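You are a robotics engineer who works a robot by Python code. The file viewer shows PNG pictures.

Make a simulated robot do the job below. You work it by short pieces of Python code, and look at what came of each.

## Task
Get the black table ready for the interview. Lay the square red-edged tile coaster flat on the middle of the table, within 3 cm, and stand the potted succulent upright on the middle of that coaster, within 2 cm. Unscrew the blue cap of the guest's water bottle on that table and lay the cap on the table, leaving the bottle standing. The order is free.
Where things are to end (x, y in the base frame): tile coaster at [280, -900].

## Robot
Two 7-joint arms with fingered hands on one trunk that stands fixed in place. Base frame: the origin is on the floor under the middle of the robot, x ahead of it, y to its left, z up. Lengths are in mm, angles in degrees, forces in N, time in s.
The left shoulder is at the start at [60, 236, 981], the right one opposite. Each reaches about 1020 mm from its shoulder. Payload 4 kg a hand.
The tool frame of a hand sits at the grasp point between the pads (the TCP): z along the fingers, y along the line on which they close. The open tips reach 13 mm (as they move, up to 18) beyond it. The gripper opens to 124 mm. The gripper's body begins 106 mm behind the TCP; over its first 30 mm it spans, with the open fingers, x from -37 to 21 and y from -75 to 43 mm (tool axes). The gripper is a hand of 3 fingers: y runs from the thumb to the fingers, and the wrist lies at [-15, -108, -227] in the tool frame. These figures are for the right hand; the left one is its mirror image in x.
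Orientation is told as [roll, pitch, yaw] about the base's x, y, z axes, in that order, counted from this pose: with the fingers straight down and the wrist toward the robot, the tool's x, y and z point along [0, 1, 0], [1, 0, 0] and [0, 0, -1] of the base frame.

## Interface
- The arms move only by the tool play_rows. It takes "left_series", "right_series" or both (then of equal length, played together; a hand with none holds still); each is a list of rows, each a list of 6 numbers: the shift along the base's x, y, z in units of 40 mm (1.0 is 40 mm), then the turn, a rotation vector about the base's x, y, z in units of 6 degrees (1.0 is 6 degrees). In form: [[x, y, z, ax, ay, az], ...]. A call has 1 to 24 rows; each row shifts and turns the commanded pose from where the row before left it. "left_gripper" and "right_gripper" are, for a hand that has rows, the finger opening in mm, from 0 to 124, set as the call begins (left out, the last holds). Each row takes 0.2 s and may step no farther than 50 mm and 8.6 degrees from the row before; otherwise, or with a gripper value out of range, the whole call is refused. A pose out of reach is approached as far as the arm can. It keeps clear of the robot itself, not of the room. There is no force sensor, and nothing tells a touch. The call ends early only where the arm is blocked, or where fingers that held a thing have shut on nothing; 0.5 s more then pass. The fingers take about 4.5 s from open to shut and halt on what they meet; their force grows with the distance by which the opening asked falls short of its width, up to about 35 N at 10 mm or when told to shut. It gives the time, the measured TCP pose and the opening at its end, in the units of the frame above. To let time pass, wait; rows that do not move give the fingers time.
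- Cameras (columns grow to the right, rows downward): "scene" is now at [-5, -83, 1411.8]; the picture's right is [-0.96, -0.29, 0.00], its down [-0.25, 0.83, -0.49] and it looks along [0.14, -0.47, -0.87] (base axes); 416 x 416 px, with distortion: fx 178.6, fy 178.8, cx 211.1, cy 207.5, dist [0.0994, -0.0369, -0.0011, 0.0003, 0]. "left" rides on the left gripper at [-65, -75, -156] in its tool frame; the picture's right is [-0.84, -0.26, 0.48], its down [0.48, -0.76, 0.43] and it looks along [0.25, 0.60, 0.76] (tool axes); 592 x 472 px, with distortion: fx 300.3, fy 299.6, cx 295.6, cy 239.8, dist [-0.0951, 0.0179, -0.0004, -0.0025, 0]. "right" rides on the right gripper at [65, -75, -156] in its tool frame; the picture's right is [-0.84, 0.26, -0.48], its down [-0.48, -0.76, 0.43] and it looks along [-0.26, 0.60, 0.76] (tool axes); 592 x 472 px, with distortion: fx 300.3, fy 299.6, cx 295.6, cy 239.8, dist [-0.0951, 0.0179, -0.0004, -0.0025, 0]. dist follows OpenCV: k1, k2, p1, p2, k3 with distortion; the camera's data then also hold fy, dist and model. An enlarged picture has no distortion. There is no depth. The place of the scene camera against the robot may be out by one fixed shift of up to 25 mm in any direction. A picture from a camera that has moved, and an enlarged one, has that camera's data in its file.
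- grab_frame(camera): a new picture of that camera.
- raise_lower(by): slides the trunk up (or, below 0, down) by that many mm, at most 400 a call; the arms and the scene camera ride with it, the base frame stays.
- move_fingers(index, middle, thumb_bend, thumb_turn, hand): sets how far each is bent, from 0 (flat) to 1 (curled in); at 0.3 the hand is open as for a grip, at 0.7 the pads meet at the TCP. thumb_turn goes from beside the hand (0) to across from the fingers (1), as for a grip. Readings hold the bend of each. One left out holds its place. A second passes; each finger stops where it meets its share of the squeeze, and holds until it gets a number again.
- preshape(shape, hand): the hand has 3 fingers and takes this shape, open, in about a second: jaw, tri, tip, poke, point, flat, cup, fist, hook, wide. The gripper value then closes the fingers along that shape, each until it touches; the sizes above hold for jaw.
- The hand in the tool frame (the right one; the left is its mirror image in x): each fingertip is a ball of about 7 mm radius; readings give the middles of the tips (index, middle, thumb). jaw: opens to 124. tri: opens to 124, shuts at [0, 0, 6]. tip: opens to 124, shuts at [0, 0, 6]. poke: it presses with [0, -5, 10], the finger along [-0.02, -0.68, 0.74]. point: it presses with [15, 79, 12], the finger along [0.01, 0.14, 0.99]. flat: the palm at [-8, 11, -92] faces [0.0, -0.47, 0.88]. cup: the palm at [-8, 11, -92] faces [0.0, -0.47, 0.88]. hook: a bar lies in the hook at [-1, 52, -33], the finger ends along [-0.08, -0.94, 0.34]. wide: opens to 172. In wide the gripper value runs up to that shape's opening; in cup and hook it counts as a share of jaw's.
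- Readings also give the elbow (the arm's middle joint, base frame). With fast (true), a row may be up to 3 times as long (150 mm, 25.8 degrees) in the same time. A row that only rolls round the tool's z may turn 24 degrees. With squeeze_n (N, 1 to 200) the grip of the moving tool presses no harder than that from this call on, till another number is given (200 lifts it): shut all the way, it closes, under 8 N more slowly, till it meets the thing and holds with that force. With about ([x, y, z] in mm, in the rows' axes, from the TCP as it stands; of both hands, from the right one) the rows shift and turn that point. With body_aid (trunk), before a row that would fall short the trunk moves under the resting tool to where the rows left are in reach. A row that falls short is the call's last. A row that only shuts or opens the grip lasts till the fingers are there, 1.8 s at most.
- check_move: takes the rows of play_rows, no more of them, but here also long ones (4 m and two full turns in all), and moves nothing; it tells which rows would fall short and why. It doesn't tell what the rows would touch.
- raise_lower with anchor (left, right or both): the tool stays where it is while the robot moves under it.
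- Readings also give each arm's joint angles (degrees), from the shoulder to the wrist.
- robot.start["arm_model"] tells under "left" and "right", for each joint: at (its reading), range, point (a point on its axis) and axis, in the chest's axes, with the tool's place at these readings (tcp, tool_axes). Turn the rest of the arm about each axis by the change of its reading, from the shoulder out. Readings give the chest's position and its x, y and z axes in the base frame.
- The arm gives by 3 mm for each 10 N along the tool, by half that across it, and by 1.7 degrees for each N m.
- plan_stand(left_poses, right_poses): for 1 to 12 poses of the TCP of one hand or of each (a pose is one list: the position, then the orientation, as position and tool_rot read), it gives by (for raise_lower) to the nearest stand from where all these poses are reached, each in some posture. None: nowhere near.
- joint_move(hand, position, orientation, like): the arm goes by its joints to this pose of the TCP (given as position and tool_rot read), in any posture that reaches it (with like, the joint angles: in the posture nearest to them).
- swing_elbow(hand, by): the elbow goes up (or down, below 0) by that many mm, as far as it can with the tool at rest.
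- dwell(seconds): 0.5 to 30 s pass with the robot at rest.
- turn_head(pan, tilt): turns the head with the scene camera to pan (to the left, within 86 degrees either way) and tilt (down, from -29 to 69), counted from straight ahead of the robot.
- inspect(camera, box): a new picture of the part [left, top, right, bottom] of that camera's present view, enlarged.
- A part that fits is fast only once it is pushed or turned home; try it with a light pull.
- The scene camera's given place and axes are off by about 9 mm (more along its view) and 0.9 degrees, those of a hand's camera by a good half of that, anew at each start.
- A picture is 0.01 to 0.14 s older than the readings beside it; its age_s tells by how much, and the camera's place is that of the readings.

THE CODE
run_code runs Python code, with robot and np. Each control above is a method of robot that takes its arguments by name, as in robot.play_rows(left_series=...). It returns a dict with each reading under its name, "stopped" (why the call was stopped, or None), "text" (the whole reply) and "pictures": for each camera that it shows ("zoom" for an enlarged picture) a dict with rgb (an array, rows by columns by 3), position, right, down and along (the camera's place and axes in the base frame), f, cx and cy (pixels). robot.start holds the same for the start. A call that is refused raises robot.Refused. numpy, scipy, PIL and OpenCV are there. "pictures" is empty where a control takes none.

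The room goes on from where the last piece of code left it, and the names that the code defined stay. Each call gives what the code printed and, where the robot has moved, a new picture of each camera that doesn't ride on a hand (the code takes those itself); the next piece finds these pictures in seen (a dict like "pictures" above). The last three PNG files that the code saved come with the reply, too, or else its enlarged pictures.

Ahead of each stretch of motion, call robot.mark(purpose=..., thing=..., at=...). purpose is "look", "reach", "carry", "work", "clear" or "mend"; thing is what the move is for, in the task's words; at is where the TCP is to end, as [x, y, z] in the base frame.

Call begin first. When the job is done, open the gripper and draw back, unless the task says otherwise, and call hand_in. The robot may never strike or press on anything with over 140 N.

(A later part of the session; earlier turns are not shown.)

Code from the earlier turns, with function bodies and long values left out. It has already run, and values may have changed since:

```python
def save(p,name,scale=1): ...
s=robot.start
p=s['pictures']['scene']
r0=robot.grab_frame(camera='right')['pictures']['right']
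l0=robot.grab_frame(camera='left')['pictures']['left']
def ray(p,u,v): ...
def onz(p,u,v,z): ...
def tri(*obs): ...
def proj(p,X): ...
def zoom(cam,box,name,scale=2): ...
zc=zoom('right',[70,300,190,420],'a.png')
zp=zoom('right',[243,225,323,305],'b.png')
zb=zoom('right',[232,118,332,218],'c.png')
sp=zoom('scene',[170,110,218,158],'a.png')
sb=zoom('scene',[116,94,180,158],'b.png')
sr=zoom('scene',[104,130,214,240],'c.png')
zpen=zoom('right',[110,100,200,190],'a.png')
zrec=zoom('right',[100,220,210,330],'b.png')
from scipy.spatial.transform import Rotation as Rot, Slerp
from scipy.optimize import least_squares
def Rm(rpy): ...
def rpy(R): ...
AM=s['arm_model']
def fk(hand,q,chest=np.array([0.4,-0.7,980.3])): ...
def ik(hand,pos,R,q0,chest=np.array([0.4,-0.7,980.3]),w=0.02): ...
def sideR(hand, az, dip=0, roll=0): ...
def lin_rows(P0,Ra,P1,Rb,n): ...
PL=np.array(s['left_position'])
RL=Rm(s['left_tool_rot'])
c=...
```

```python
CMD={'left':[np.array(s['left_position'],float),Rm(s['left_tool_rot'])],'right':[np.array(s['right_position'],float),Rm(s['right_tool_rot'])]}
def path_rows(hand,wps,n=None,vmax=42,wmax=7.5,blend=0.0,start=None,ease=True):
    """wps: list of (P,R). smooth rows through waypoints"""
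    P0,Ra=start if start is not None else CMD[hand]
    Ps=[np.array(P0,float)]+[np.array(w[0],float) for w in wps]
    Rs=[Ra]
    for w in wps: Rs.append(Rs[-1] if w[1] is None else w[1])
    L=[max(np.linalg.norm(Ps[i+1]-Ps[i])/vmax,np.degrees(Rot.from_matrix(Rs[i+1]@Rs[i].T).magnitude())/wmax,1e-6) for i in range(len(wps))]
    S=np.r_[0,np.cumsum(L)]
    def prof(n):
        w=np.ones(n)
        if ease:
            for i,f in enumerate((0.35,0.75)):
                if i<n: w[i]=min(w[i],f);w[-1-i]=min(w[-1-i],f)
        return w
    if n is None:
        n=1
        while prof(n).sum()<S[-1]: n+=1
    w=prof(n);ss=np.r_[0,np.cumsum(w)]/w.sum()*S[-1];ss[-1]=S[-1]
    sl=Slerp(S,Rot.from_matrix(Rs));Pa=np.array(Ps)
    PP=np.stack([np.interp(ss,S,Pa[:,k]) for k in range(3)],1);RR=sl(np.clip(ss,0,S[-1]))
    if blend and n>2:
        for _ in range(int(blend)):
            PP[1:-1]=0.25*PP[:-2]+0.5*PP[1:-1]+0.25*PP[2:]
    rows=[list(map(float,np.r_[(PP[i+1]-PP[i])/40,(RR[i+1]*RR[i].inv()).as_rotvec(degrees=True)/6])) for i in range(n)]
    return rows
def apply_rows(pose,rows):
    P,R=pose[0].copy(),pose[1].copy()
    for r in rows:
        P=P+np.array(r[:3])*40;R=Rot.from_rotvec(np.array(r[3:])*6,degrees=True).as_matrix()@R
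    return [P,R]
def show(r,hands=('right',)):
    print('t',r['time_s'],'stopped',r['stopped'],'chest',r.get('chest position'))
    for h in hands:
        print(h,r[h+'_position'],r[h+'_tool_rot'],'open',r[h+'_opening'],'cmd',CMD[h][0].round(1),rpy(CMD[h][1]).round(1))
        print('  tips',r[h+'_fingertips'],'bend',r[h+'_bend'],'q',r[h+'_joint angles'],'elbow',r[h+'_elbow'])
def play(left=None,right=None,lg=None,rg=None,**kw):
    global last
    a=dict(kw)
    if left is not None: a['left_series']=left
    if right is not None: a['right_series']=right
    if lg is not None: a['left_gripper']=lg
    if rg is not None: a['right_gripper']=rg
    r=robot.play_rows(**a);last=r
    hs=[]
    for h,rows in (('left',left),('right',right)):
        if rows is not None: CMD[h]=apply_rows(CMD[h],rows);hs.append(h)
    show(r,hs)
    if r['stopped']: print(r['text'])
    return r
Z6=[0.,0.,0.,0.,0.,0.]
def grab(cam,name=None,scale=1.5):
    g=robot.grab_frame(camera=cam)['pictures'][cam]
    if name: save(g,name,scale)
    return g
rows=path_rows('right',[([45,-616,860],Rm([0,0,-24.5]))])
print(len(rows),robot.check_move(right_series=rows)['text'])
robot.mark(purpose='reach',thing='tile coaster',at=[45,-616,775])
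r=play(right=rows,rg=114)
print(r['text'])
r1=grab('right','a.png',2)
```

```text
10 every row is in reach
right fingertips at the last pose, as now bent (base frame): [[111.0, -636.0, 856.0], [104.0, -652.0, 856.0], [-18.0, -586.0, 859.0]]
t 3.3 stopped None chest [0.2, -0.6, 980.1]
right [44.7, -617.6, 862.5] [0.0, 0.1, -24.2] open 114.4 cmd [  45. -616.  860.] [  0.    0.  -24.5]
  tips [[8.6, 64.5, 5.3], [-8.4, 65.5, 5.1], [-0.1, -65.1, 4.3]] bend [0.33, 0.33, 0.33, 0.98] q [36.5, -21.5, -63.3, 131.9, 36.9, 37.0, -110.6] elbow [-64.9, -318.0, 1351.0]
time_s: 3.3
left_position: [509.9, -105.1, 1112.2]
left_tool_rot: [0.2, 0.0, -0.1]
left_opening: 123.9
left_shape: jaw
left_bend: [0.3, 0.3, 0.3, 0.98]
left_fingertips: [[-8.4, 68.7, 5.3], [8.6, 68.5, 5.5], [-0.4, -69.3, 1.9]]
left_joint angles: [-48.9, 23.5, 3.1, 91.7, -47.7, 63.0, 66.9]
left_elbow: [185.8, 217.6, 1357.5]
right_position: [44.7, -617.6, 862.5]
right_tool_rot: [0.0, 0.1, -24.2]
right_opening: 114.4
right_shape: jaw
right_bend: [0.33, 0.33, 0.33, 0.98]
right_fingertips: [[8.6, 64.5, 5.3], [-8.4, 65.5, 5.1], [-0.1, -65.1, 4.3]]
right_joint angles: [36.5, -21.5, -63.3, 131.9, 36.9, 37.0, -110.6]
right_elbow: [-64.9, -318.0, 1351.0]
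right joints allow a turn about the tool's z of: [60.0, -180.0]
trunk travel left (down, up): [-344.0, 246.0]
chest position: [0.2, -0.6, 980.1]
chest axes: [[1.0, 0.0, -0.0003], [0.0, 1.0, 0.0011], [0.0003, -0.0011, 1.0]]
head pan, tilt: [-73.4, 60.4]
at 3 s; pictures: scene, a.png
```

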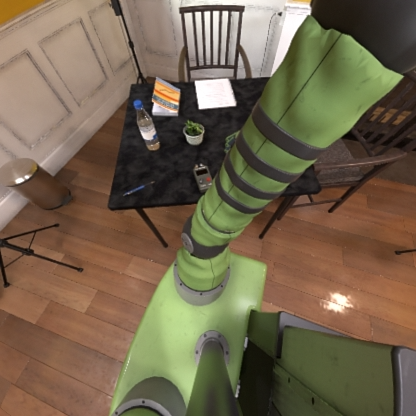

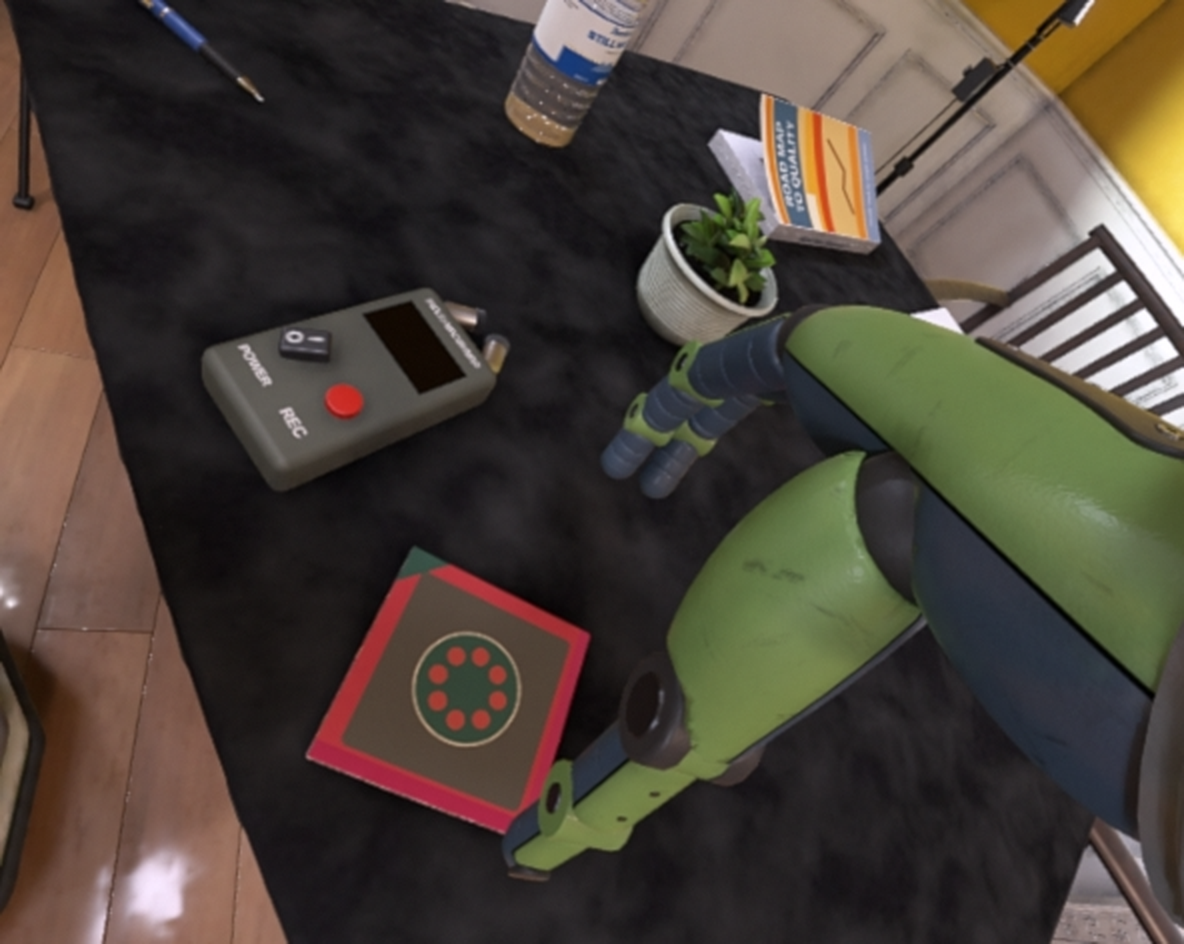

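```python
st1=last
zc1=zoom('right',[145,265,305,425],'a.png')
zrec1=zoom('right',[95,130,265,255],'b.png')
zp1=zoom('right',[305,85,400,180],'c.png')
for z in (r1,zc1): print({k:v for k,v in z.items() if k!='rgb'})
print(robot.grab_frame(camera='right')['text'])
```

```text
a.png (476, 592, 3)
b.png (476, 592, 3)
c.png (476, 592, 3)
{'position': array([   2.1, -526.5, 1017.2]), 'right': array([-0.1082, -0.8686,  0.4836]), 'down': array([-0.8929, -0.1288, -0.4313]), 'along': array([ 0.437 , -0.4785, -0.7616]), 'f': 300.3, 'cx': 295.6, 'cy': 239.8, 'fy': 299.6, 'dist': array([-0.0951,  0.0179, -0.0004, -0.0025,  0.    ]), 'model': 'radial', 'age_s': 0.122}
{'position': array([   2.1, -526.5, 1017.2]), 'right': array([-0.1082, -0.8686,  0.4836]), 'down': array([-0.8929, -0.1288, -0.4313]), 'along': array([ 0.437 , -0.4785, -0.7616]), 'f': 833.6, 'cx': 502.5, 'cy': -70.2, 'age_s': 0.122}
taken
at 3 s; pictures: a.png, b.png, c.png
```

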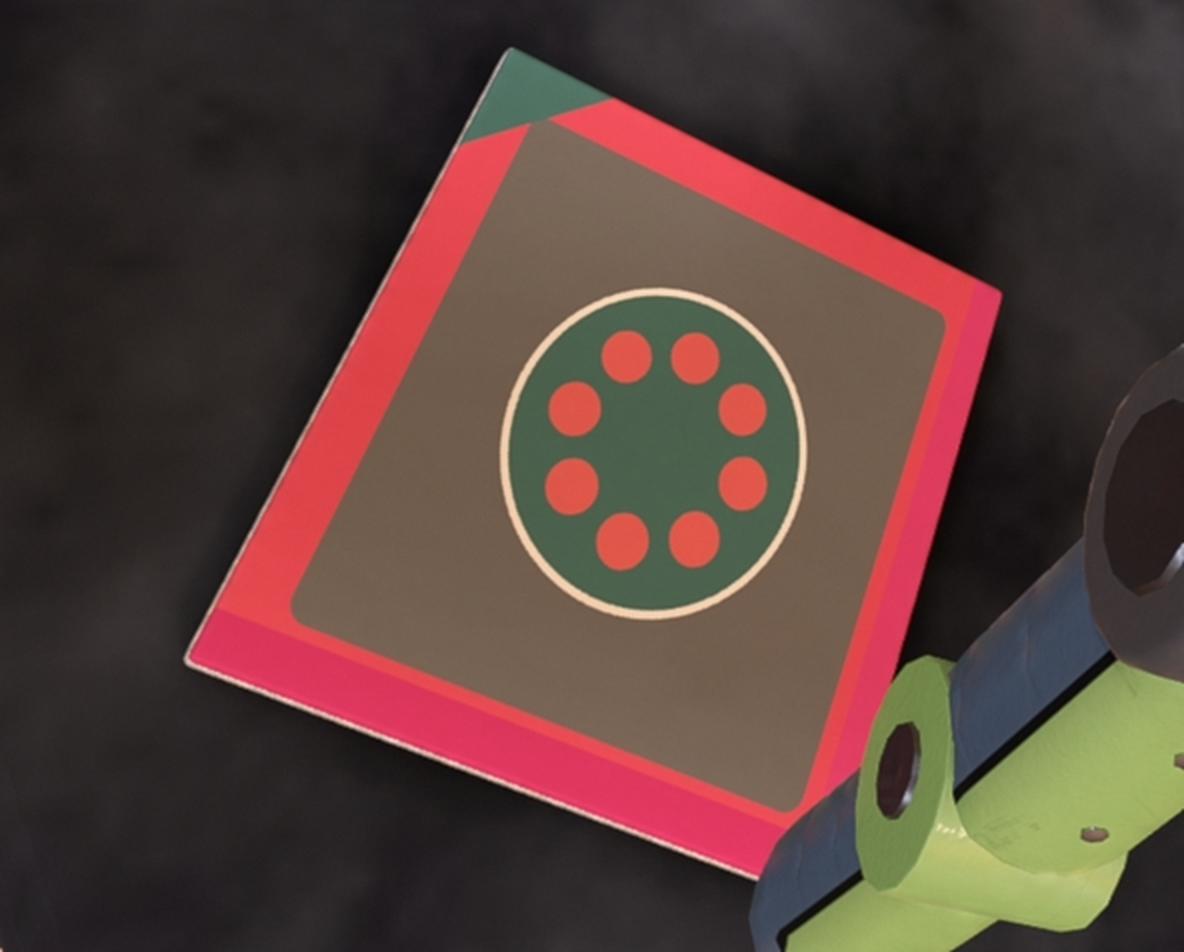

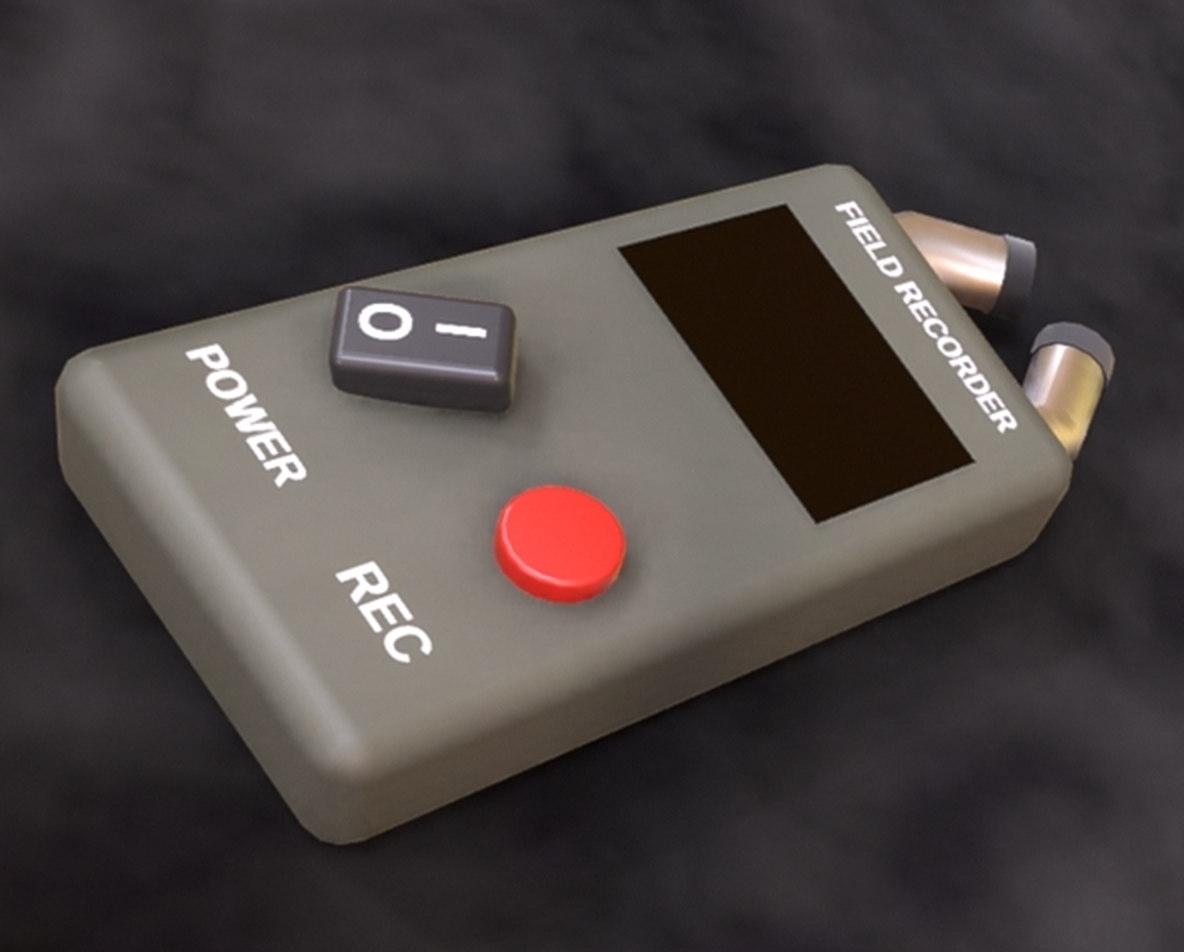

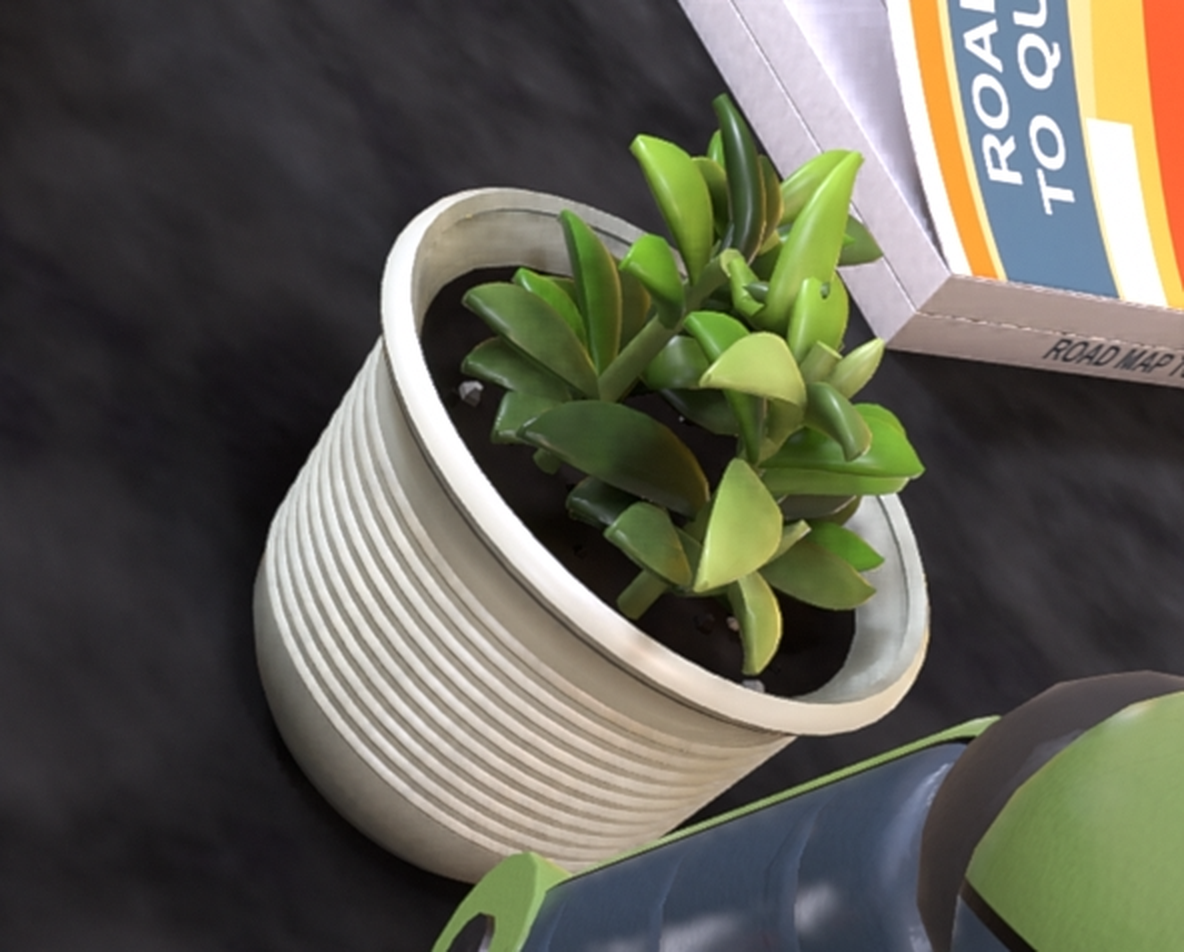

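```python
ze1=zoom('right',[195,370,293,448],'a.png')
zf1=zoom('right',[280,185,378,263],'b.png')
zb1=zoom('right',[235,0,335,80],'c.png')
```

```text
a.png (476, 592, 3)
b.png (476, 592, 3)
c.png (476, 592, 3)
at 3 s; pictures: a.png, b.png, c.png
```

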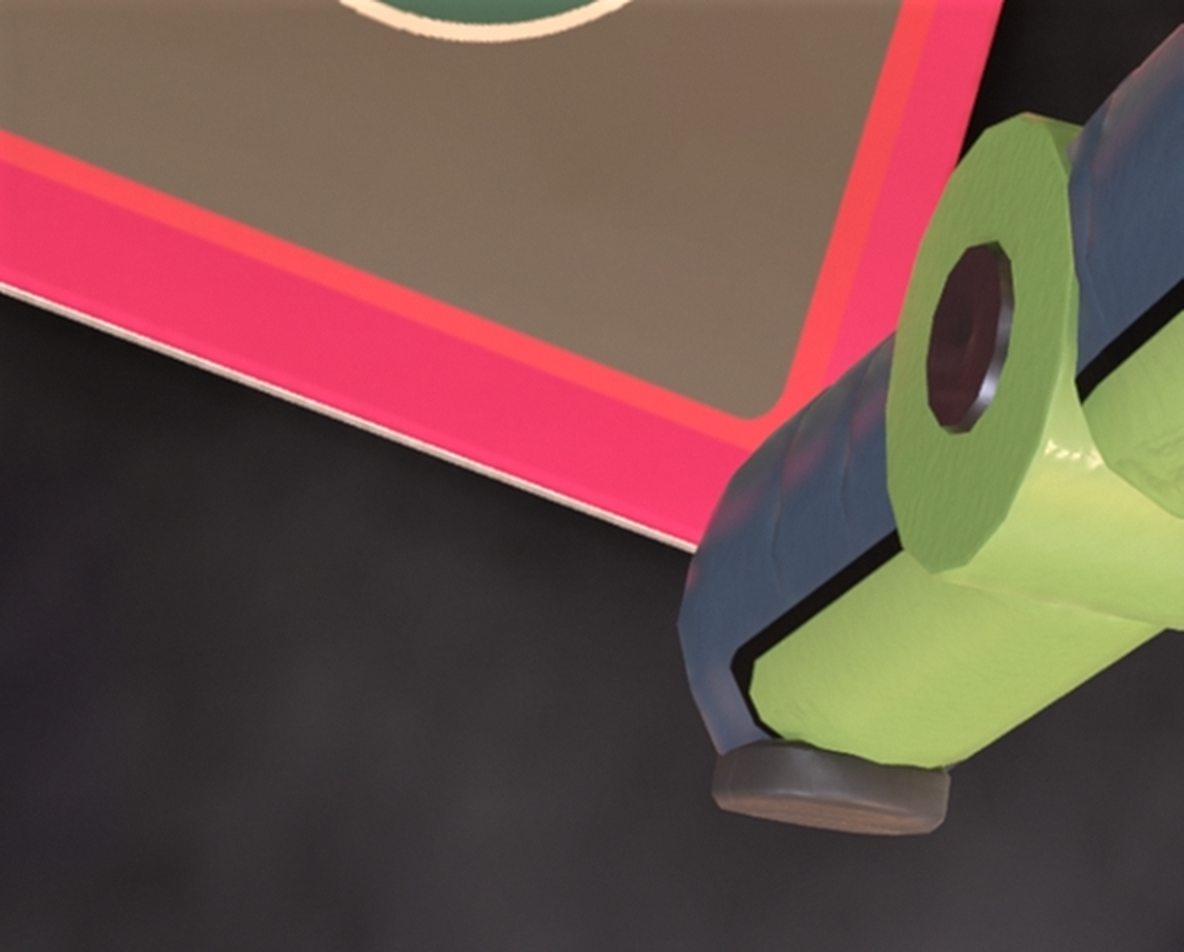

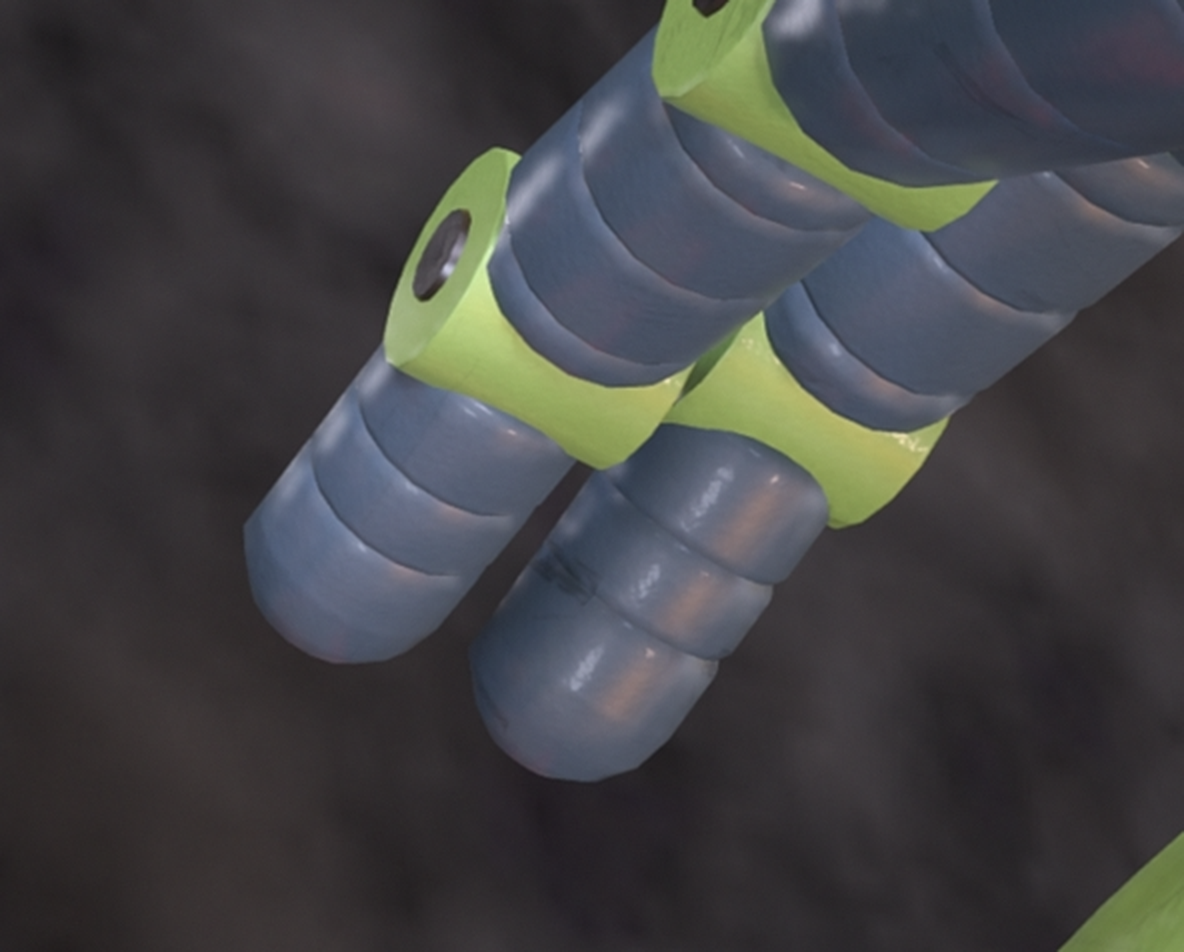

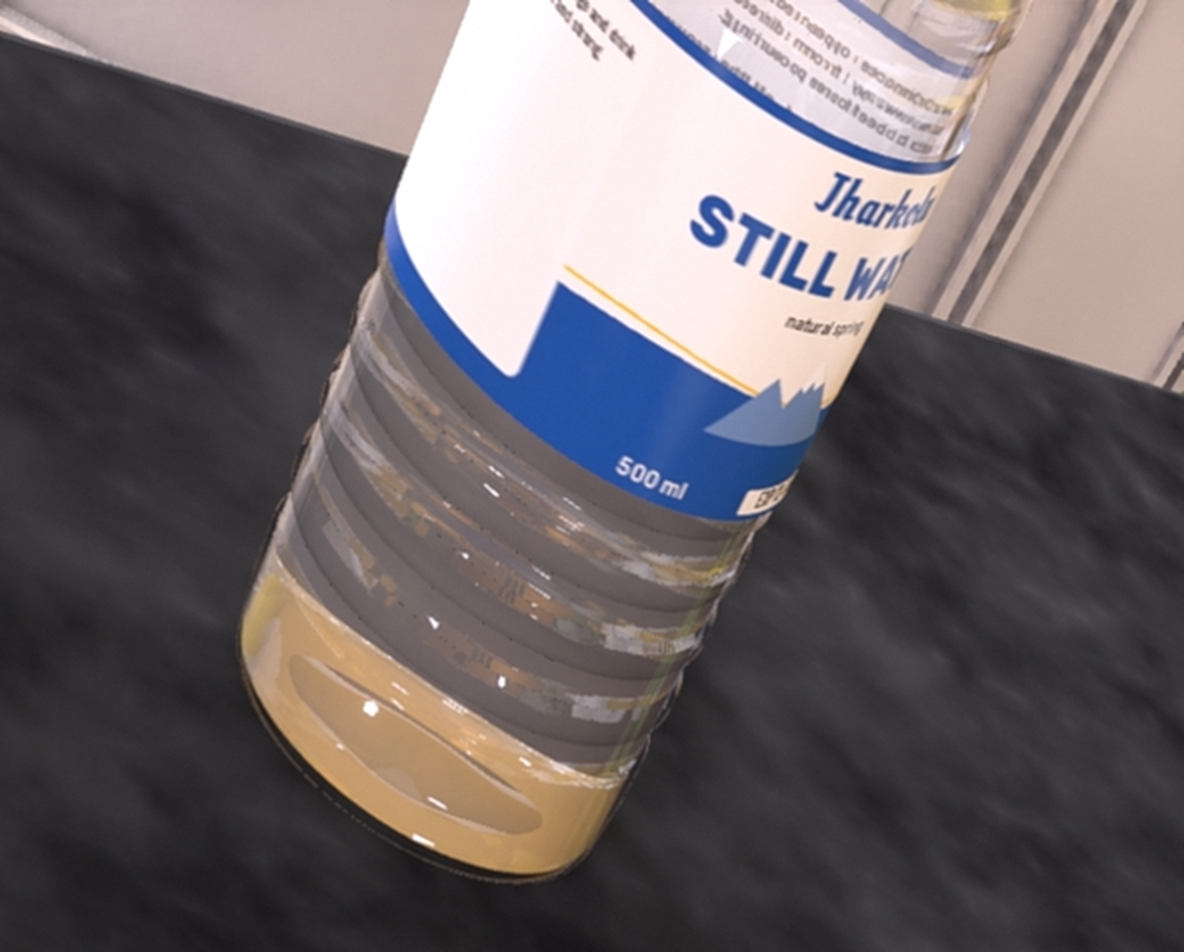

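```python
OBS=[] # (name, cam, viewid, pic, u, v)
def ob(name,cam,vid,pic,u,v,sc=2): OBS.append((name,cam,vid,pic,(u+0.5)/sc-0.5,(v+0.5)/sc-0.5))
for n,a,b in [('cA',(678,181),(511,47)),('cB',(956,507),(1002,293)),('cD',(220,517),(187,659)),('cg1',(598,238),(462,144)),('cg2',(734,243),(613,98)),
  ('d1',(627,435),(626,356)),('d2',(677,457),(694,357)),('d3',(690,509),(742,409)),('d4',(657,563),(742,483)),('d5',(597,587),(693,539)),('d6',(546,565),(621,541)),('d7',(533,511),(572,486)),('d8',(568,457),(574,408))]:
    ob(n,'right',0,zc,*a);ob(n,'right',1,zc1,*b)
for n,a,b,c in [('r1',(598,307),(617,247),(697,342)),('r2',(747,296),(786,204),(684,305)),('r3',(779,519),(975,461),(768,285)),('r4',(625,539),(817,524),None),('rO',(385,338),(385,322),(726,385))]:
    ob(n,'right',0,zrec,*a);ob(n,'right',1,zrec1,*b)
    if c: ob(n,'scene',100,sr,*c)
ob('pent','right',0,zpen,724,845);ob('pent','scene',100,sr,380,385);ob('pent','right',1,r1,262,100)
ob('pene','right',0,zpen,470,321);ob('pene','scene',100,sr,144,492)
ob('cap','right',0,zb,805,167);ob('cap','scene',100,sb,288,120)
ob('lab','right',0,zb,433,596);ob('lab','right',1,zb1,559,282);ob('lab','scene',100,sb,470,538)
ob('lab2','right',0,zb,508,675);ob('lab2','right',1,zb1,705,431)
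ob('leaf1','right',0,zp,466,613);ob('leaf1','right',1,zp1,695,590);ob('leaf1','scene',100,sp,562,387)
ob('leaf2','right',0,zp,511,459);ob('leaf2','right',1,zp1,700,382);ob('leaf2','scene',100,sp,479,342)
ob('leaf3','right',0,zp,752,305);ob('leaf3','right',1,zp1,860,154);ob('leaf3','scene',100,sp,375,205)
ob('leaf4','right',0,zp,712,212);ob('leaf4','right',1,zp1,720,95);ob('leaf4','scene',100,sp,295,247)
ob('leaf5','right',0,zp,874,276);ob('leaf5','scene',100,sp,313,177)
KNOWN=[] # cam, vid, pic,u,v, world point, sigma mm
def tipw(st,h,i): return np.array(st[h+'_position'])+Rm(st[h+'_tool_rot'])@np.array(st[h+'_fingertips'][i])
print([proj(zf1,tipw(st1,'right',i))*2 for i in (0,1)],proj(ze1,tipw(st1,'right',2))*2, zf1['f'])
def corr(pic,d,dv=None):
    q=dict(pic);B=np.stack([pic['right'],pic['down'],pic['along']],1)
    q['position']=np.array(pic['position'])+B@d[:3];B=B@Rot.from_rotvec(np.radians(d[3:])).as_matrix()
    if dv is not None: q['position']=q['position']+dv[:3];B=Rot.from_rotvec(np.radians(dv[3:])).as_matrix()@B
    q['right'],q['down'],q['along']=B.T;return q
def BA(verbose=True):
    global CAL,PTS,DV
    names=sorted({o[0] for o in OBS});cams=['right','scene','left'];vids=sorted({o[2] for o in OBS})
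    def loc(pic,u,v):
        B=np.stack([pic['right'],pic['down'],pic['along']],1);o,d=ray(pic,u,v);return o,B,np.linalg.solve(B,d)
    L=[loc(*o[3:]) for o in OBS];LK=[loc(*k[2:5]) for k in KNOWN]
    X0=[tri(*[o[3:] for o in OBS if o[0]==n])[0] for n in names]
    O=np.array([l[0] for l in L]);Bs=np.array([l[1] for l in L]);D=np.array([l[2] for l in L])
    ci=np.array([cams.index(o[1]) for o in OBS]);vi=np.array([vids.index(o[2]) for o in OBS]);ni=np.array([names.index(o[0]) for o in OBS])
    sg=np.array([[3,3,4,.35,.35,.35],[12,12,14,.6,.6,.6],[3,3,4,.35,.35,.35]])
    def un(x): return x[:18].reshape(3,6),x[18:18+6*len(vids)].reshape(-1,6),x[18+6*len(vids):].reshape(-1,3)
    def f(x):
        C,V,X=un(x)
        o=O+np.einsum('nij,nj->ni',Bs,C[ci,:3])+V[vi,:3]
        d=Rot.from_rotvec(np.radians(V[vi,3:])).apply(np.einsum('nij,nj->ni',Bs,Rot.from_rotvec(np.radians(C[ci,3:])).apply(D)))
        e=X[ni]-o;e/=np.linalg.norm(e,axis=1)[:,None]
        res=[((e-d)/0.001).ravel(),(C/sg).ravel(),(V/np.array([.4,.4,.4,.08,.08,.08])).ravel()]
        for k,(o,B,d) in zip(KNOWN,LK):
            c=C[cams.index(k[0])];oo=o+B@c[:3];dd=B@Rot.from_rotvec(np.radians(c[3:])).apply(d);e=k[5]-oo
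            res.append((e-dd*(e@dd))/k[6])
        return np.concatenate(res)
    r=least_squares(f,np.r_[np.zeros(18+6*len(vids)),np.ravel(X0)],loss='soft_l1',f_scale=2)
    C,V,X=un(r.x);sd=np.sqrt(np.diag(np.linalg.inv(r.jac.T@r.jac)));sC,_,sX=un(sd)
    CAL=dict(zip(cams,C));PTS=dict(zip(names,X));DV=dict(zip(vids,V))
    e=np.linalg.norm(r.fun[:3*len(OBS)].reshape(-1,3),axis=1)
    print('cost',r.cost);print(C.round(2));print(sC.round(2))
    if verbose:
        for i,n in enumerate(names): print(n,X[i].round(1),sX[i].round(1),e[ni==i].round(1))
np.set_printoptions(suppress=True,linewidth=160)
BA()
```

```text
[array([[292.40075597, 496.30954058]]), array([[522.57592279, 617.5422651 ]])] [[750.82661733 628.14637537]] 1794.9
cost 8.488604349710403
[[-4.04 -1.33 -4.02 -0.39 -0.41  0.03]
 [-7.72  3.27  9.43 -0.34 -0.32 -1.28]
 [ 0.    0.    0.    0.    0.   -0.  ]]
[[3.31 2.78 4.04 0.3  0.24 0.29]
 [6.03 5.4  6.17 0.36 0.4  0.35]
 [3.   3.   4.   0.35 0.35 0.35]]
cA [ 102.9 -584.5  753.1] [2.9 3.1 4.8] [0.2 0.1]
cB [  62.5 -673.5  752.8] [3.  3.2 4.5] [0.1 0.1]
cD [  14.1 -544.1  753.4] [2.8 3.1 5.5] [0.4 0.2]
cap [ 499.1 -679.1  960.5] [3.7 3.8 5. ] [0.1 0.2]
cg1 [  85.3 -576.7  755.2] [2.9 3.1 4.8] [0.6 0.3]
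cg2 [  95.5 -602.1  751.9] [2.9 3.1 4.7] [0.4 0.2]
d1 [  52.2 -603.3  754.2] [2.9 3.1 4.7] [0.1 0.1]
d2 [  51.9 -614.6  753.9] [2.9 3.1 4.7] [0.1 0.1]
d3 [  43.5 -622.4  754. ] [2.9 3.1 4.6] [0. 0.]
d4 [  32.2 -621.9  754.1] [2.9 3.1 4.6] [0.1 0.1]
d5 [  24.5 -613.7  754. ] [2.9 3.1 4.7] [0.1 0. ]
d6 [  25.  -602.6  753.4] [2.9 3.1 4.7] [0.1 0.1]
d7 [  33.1 -594.8  754.5] [2.8 3.1 4.8] [0.1 0. ]
d8 [  44.5 -595.2  753.9] [2.8 3.1 4.8] [0.1 0. ]
lab [ 469.7 -662.4  824.9] [3.6 3.8 5.1] [0.3 0.4 0.4]
lab2 [ 466.2 -687.7  818.6] [3.8 3.8 5.2] [0. 0.]
leaf1 [ 259.4 -754.4  829.7] [3.2 3.3 4.6] [0.2 0.3 0.6]
leaf2 [ 280.  -748.6  843.7] [3.2 3.3 4.6] [0.1 0.  0.1]
leaf3 [ 317.8 -773.7  858.9] [3.3 3.4 4.7] [0.5 0.4 0.2]
leaf4 [ 339.4 -765.7  846.9] [3.4 3.5 4.8] [0.1 0.  0.3]
leaf5 [ 347.  -798.4  843.9] [3.7 3.6 5.1] [0.1 0.1]
pene [ 482.6 -370.4  749.8] [3.8 4.1 5.7] [0.3 0.3]
pent [ 390.3 -479.4  750.9] [3.3 3.6 5.1] [1.1 0.4 0.7]
r1 [ 215.1 -550.1  774.5] [2.9 3.1 4.5] [0.5 0.2 0.3]
r2 [ 232.3 -574.4  774.2] [2.9 3.1 4.6] [0.2 0.1 0.2]
r3 [ 190.  -604.3  774.6] [2.9 3.1 4.5] [0.3 0.2 0.3]
r4 [ 172.4 -580.1  775.1] [2.9 3.1 4.6] [0.2 0.1]
rO [ 186.8 -521.3  781.6] [2.8 3.1 4.5] [0.2 0.1 0.1]
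at 3 s; pictures: none, as the robot has not moved
```

```python
def tw(st,h,t): return np.array(st[h+'_position'])+Rm(st[h+'_tool_rot'])@np.array(t)
# check mount consistency
for st,pic in ((s,r0),(st1,r1)):
    R=Rm(st['right_tool_rot']);print(R.T@(pic['position']-np.array(st['right_position'])),R.T@pic['right'],R.T@pic['down'],R.T@pic['along'])
KNOWN[:]=[('right',1,zf1,352/2,553/2,tw(st1,'right',[8.4,64.7,5.3]),0.7),('right',1,zf1,578/2,672/2,tw(st1,'right',[-8.6,65,5.3]),0.7)]
BA()
A,B,D=PTS['cA'],PTS['cB'],PTS['cD']
print((B+D)/2,np.linalg.norm(A-B),np.linalg.norm(A-D),np.degrees(np.arctan2(*(A-D)[1::-1])),np.degrees(np.arctan2(*(A-B)[1::-1])))
print(proj(corr(ze1,CAL['right']),tipw(st1,'right',2))*2)
```

```text
[  65.4  -73.1 -155.9] [-0.838   0.2557 -0.482 ] [-0.4822 -0.7608  0.4344] [-0.2556  0.5965  0.7609]
[  65.63142134  -76.47019157 -154.56676982] [-0.83662121  0.25652332 -0.48404845] [-0.48350135 -0.76088004  0.43262864] [-0.25731311  0.596073    0.76056082]
cost 9.368958131562309
[[-2.67 -4.42 -5.54 -0.36 -0.32 -0.06]
 [-8.92  1.88  7.27 -0.27 -0.35 -1.34]
 [-0.    0.    0.   -0.   -0.   -0.  ]]
[[1.   1.22 3.92 0.28 0.21 0.28]
 [5.94 4.84 5.91 0.36 0.4  0.34]
 [3.   3.   4.   0.35 0.35 0.35]]
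cA [ 104.9 -584.9  756.5] [1.8 2.3 3.7] [0.3 0.1]
cB [  64.5 -673.9  756.4] [1.8 2.4 3.2] [0.1 0.1]
cD [  16.1 -544.6  756.9] [1.8 2.4 4.6] [0.3 0.2]
cap [ 501.  -678.8  964.1] [3.1 2.9 4. ] [0.1 0.2]
cg1 [  87.2 -577.1  758.7] [1.8 2.3 3.8] [0.6 0.3]
cg2 [  97.5 -602.5  755.4] [1.8 2.3 3.6] [0.4 0.2]
d1 [  54.1 -603.7  757.7] [1.8 2.4 3.6] [0.1 0.1]
d2 [  53.9 -615.1  757.4] [1.7 2.4 3.5] [0.1 0.1]
d3 [  45.5 -622.9  757.6] [1.7 2.4 3.4] [0. 0.]
d4 [  34.2 -622.4  757.7] [1.7 2.4 3.4] [0.1 0.1]
d5 [  26.5 -614.2  757.5] [1.7 2.4 3.4] [0.1 0. ]
d6 [  27. -603.  757.] [1.7 2.4 3.6] [0.1 0.1]
d7 [  35.1 -595.2  758. ] [1.7 2.4 3.6] [0.1 0. ]
d8 [  46.5 -595.6  757.5] [1.7 2.4 3.6] [0.1 0. ]
lab [ 471.7 -662.5  828.3] [2.7 3.  4.3] [0.3 0.4 0.4]
lab2 [ 468.3 -687.7  822.1] [3.  3.  4.4] [0. 0.]
leaf1 [ 261.5 -754.5  833.4] [2.2 2.4 3.4] [0.1 0.3 0.6]
leaf2 [ 282.  -748.7  847.3] [2.2 2.4 3.5] [0.1 0.  0.1]
leaf3 [ 319.9 -773.7  862.6] [2.4 2.6 3.6] [0.5 0.4 0.2]
leaf4 [ 341.5 -765.7  850.6] [2.5 2.6 3.7] [0.1 0.  0.3]
leaf5 [ 349.2 -798.4  847.6] [2.8 2.9 4.1] [0.1 0.1]
pene [ 484.4 -370.6  752.7] [3.1 3.3 5.2] [0.3 0.3]
pent [ 392.2 -479.7  754. ] [2.3 2.8 4.3] [1.1 0.4 0.7]
r1 [ 217.  -550.4  777.9] [1.9 2.3 3.5] [0.4 0.2 0.3]
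r2 [ 234.2 -574.7  777.6] [1.9 2.3 3.5] [0.2 0.1 0.2]
r3 [ 192.  -604.6  778.1] [1.9 2.3 3.4] [0.3 0.2 0.4]
r4 [ 174.3 -580.4  778.5] [2.  2.3 3.5] [0.2 0.1]
rO [ 188.6 -521.6  784.9] [1.9 2.3 3.4] [0.2 0.1 0.1]
[  40.30546694 -609.26612378  756.6580101 ] 97.69451036309408 97.4966474024135 -24.417776575267574 65.58435990564766
[[842.47815706 617.36978706]]
at 3 s; pictures: none, as the robot has not moved
```

```python
g=robot.grab_frame(camera='left');print({k:v for k,v in g.items() if k!='pictures'})
l1=g['pictures']['left'];p1=grab('scene')
for a in (l0,l1,p,p1): print(a['position'],a['right'],a['down'],a['along'])
for st in (s,st1):
    for h in ('left','right'):
        P,R,_=fk(h,st[h+'_joint angles'],np.zeros(3));A=np.array(st['chest axes']).T
        print(h,(A@P+st['chest position']).round(1),st[h+'_position'],rpy(A@R).round(2),st[h+'_tool_rot'])
```

```text
{'stopped': None, 'text': 'taken', 'taken': ''}
[ 434.9 -168.7 1267.5] [-0.2568 -0.8373 -0.4827] [-0.761   0.4831 -0.4331] [ 0.5957  0.2561 -0.7613]
[ 435.  -169.2 1267.9] [-0.257  -0.8368 -0.4835] [-0.7611  0.4836 -0.4323] [ 0.5955  0.2569 -0.7612]
[  -5.   -83.  1411.8] [-0.9582 -0.286   0.0001] [-0.249   0.8342 -0.4921] [ 0.1407 -0.4716 -0.8705]
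[  -5.2  -82.7 1411.6] [-0.9582 -0.286   0.    ] [-0.249   0.8341 -0.4923] [ 0.1408 -0.4717 -0.8704]
left [ 509.6 -101.7 1112.5] [509.9, -104.9, 1111.8] [-0.03  0.    0.  ] [0.2, 0.0, -0.1]
right [  68.9 -685.  1154.1] [69.2, -686.8, 1153.2] [-0.11 -0.   -0.04] [0.0, 0.0, 0.0]
left [ 509.9 -101.4 1112.8] [509.9, -105.1, 1112.2] [0.09 0.02 0.06] [0.2, 0.0, -0.1]
right [  44.3 -615.7  862.8] [44.7, -617.6, 862.5] [ -0.06   0.07 -24.24] [0.0, 0.1, -24.2]
at 3 s; pictures: none, as the robot has not moved
```

```python
rows=path_rows('right',[([40.8,-608.5,783],Rm([0,0,-24.6]))],vmax=30)
r=play(right=rows,rg=108);st2=r
r2=grab('right','a.png',2)
R=Rm(r['right_tool_rot']);print(r2['position']-R@[65,-75,-156])
zc2=zoom('right',[160,200,380,420],'b.png')
```

```text
t 4.8 stopped None chest [0.1, -0.7, 980.3]
right [40.4, -606.8, 784.3] [0.1, 0.0, -24.7] open 106.7 cmd [  40.8 -608.5  783. ] [  0.    0.  -24.6]
  tips [[8.2, 60.7, 4.4], [-9.6, 60.4, 4.6], [-0.4, -62.0, 3.9]] bend [0.35, 0.35, 0.38, 0.98] q [11.2, -23.5, -89.8, 135.8, 44.8, 26.6, -125.2] elbow [-102.2, -371.7, 1319.3]
[  38.69056807 -606.7456115   785.08679126]
b.png (476, 592, 3)
at 5 s; pictures: scene, a.png, b.png
```

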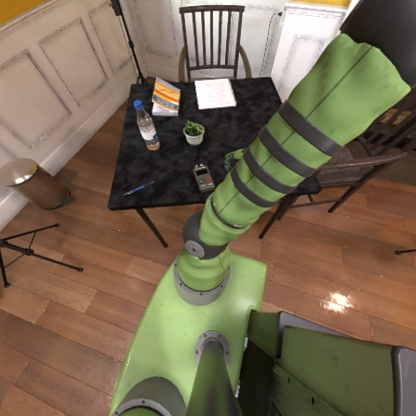

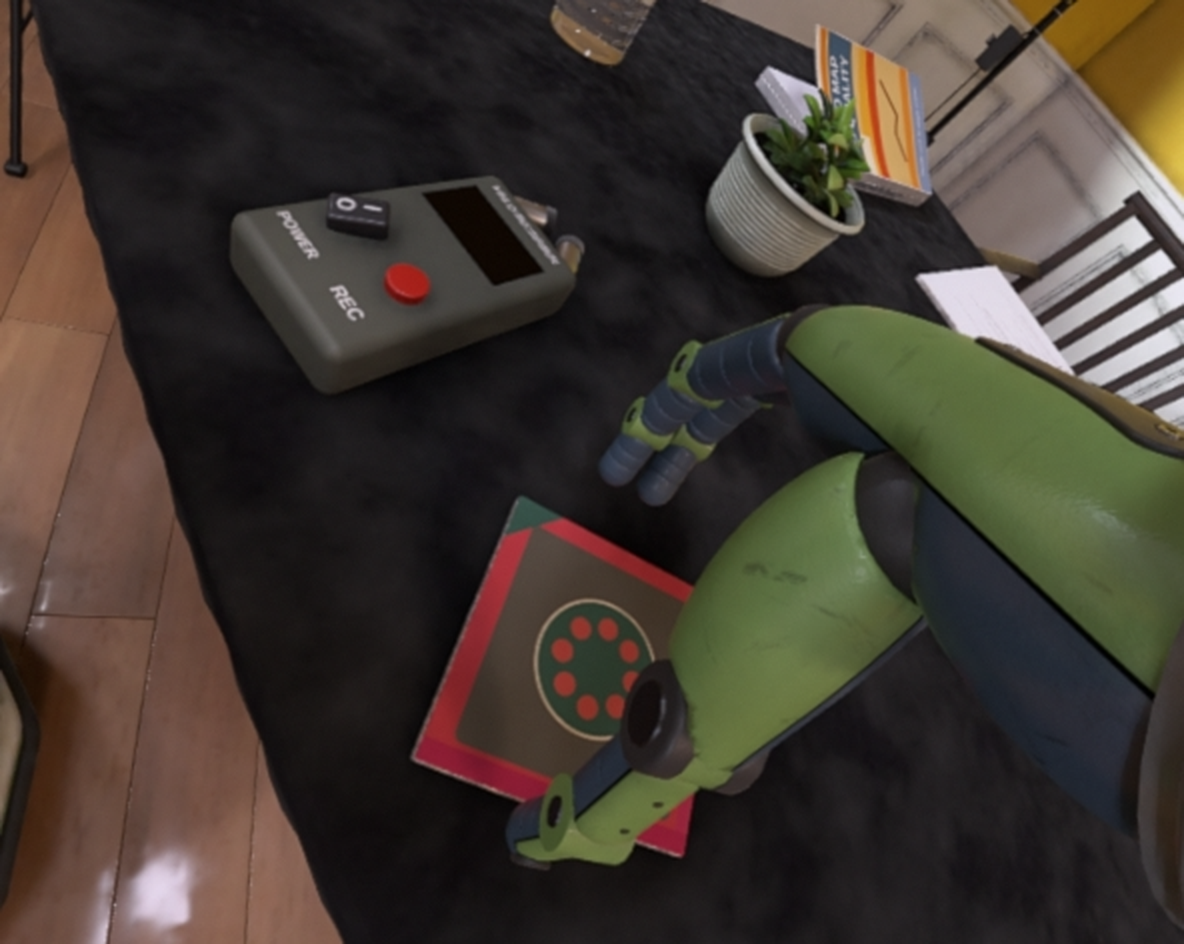

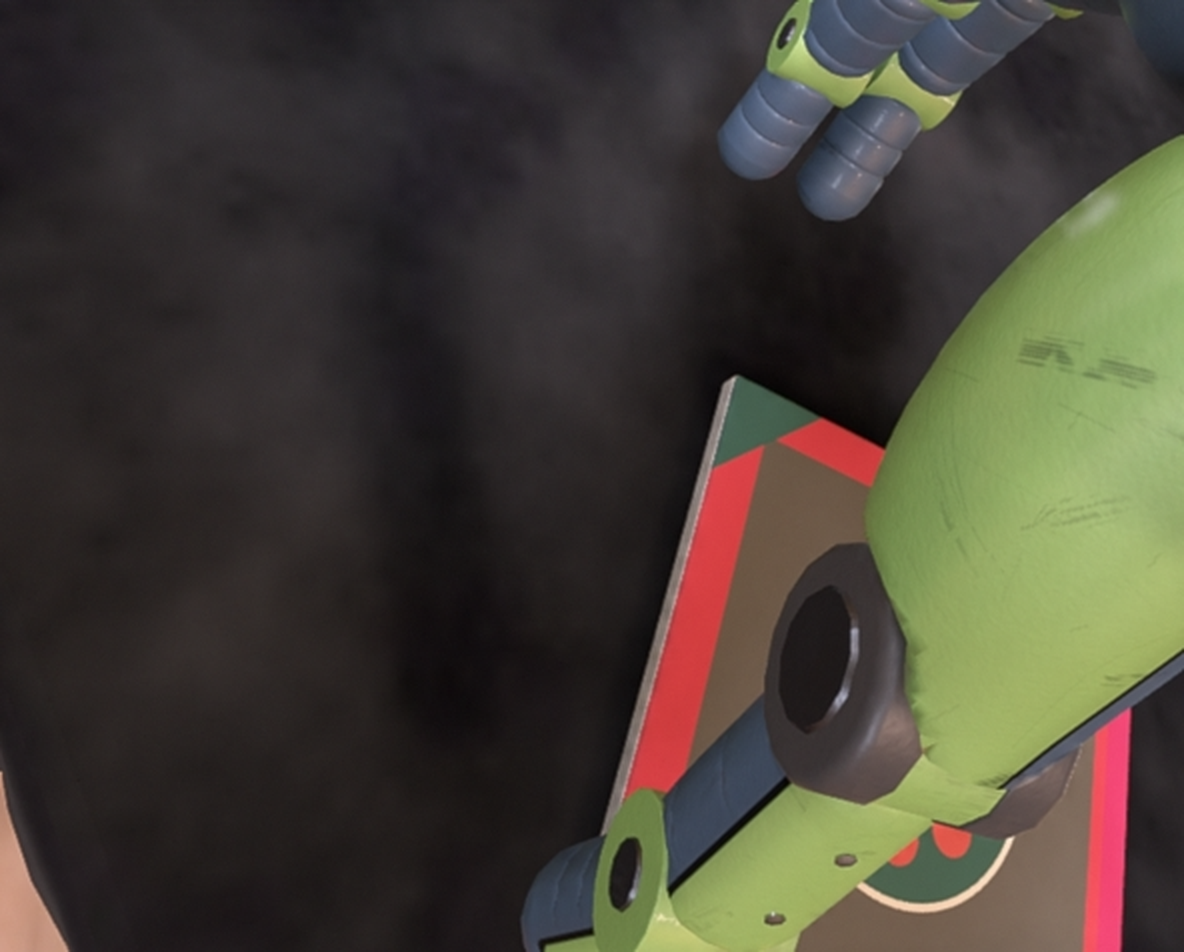

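```python
for z in (r2,zc2): print({k:v for k,v in z.items() if k!='rgb'})
r2b=grab('right','a.png',2)
zc2b=zoom('right',[190,235,370,435],'b.png')
for z in (r2b,zc2b): print({k:v for k,v in z.items() if k!='rgb'})
print(st2['text'])
```

```text
{'position': array([  -2.4, -516.6,  941.2]), 'right': array([-0.1164, -0.8698,  0.4795]), 'down': array([-0.8929, -0.1197, -0.434 ]), 'along': array([ 0.435 , -0.4786, -0.7627]), 'f': 300.3, 'cx': 295.6, 'cy': 239.8, 'fy': 299.6, 'dist': array([-0.0951,  0.0179, -0.0004, -0.0025,  0.    ]), 'model': 'radial', 'age_s': 0.11}
{'position': array([  -2.4, -516.7,  941.2]), 'right': array([-0.1161, -0.8696,  0.4798]), 'down': array([-0.893 , -0.1201, -0.4338]), 'along': array([ 0.4348, -0.4788, -0.7627]), 'f': 619.3, 'cx': 351.2, 'cy': 83.6, 'age_s': 0.108}
b.png (476, 592, 3)
{'position': array([  -2.4, -516.7,  941.2]), 'right': array([-0.1161, -0.8696,  0.4798]), 'down': array([-0.893 , -0.1201, -0.4338]), 'along': array([ 0.4348, -0.4788, -0.7627]), 'f': 300.3, 'cx': 295.6, 'cy': 239.8, 'fy': 299.6, 'dist': array([-0.0951,  0.0179, -0.0004, -0.0025,  0.    ]), 'model': 'radial', 'age_s': 0.108}
{'position': array([  -2.4, -516.7,  941.2]), 'right': array([-0.1161, -0.8696,  0.4798]), 'down': array([-0.893 , -0.1201, -0.4338]), 'along': array([ 0.4348, -0.4788, -0.7627]), 'f': 678.0, 'cx': 332.1, 'cy': 10.9, 'age_s': 0.108}
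time_s: 4.8
left_position: [509.7, -104.5, 1111.8]
left_tool_rot: [0.2, 0.0, -0.1]
left_opening: 123.9
left_shape: jaw
left_bend: [0.3, 0.3, 0.3, 0.98]
left_fingertips: [[-8.4, 68.7, 5.3], [8.6, 68.5, 5.5], [-0.4, -69.3, 1.9]]
left_joint angles: [-48.9, 23.4, 3.1, 91.9, -47.7, 62.8, 66.9]
left_elbow: [186.5, 217.3, 1361.1]
right_position: [40.4, -606.8, 784.3]
right_tool_rot: [0.1, 0.0, -24.7]
right_opening: 106.7
right_shape: jaw
right_bend: [0.35, 0.35, 0.38, 0.98]
right_fingertips: [[8.2, 60.7, 4.4], [-9.6, 60.4, 4.6], [-0.4, -62.0, 3.9]]
right_joint angles: [11.2, -23.5, -89.8, 135.8, 44.8, 26.6, -125.2]
right_elbow: [-102.2, -371.7, 1319.3]
right joints allow a turn about the tool's z of: [30.0, -180.0]
trunk travel left (down, up): [-344.0, 246.0]
chest position: [0.1, -0.7, 980.3]
chest axes: [[1.0, 0.0001, -0.0002], [-0.0001, 1.0, 0.0012], [0.0002, -0.0012, 1.0]]
head pan, tilt: [-73.4, 60.4]
at 5 s; pictures: a.png, b.png
```

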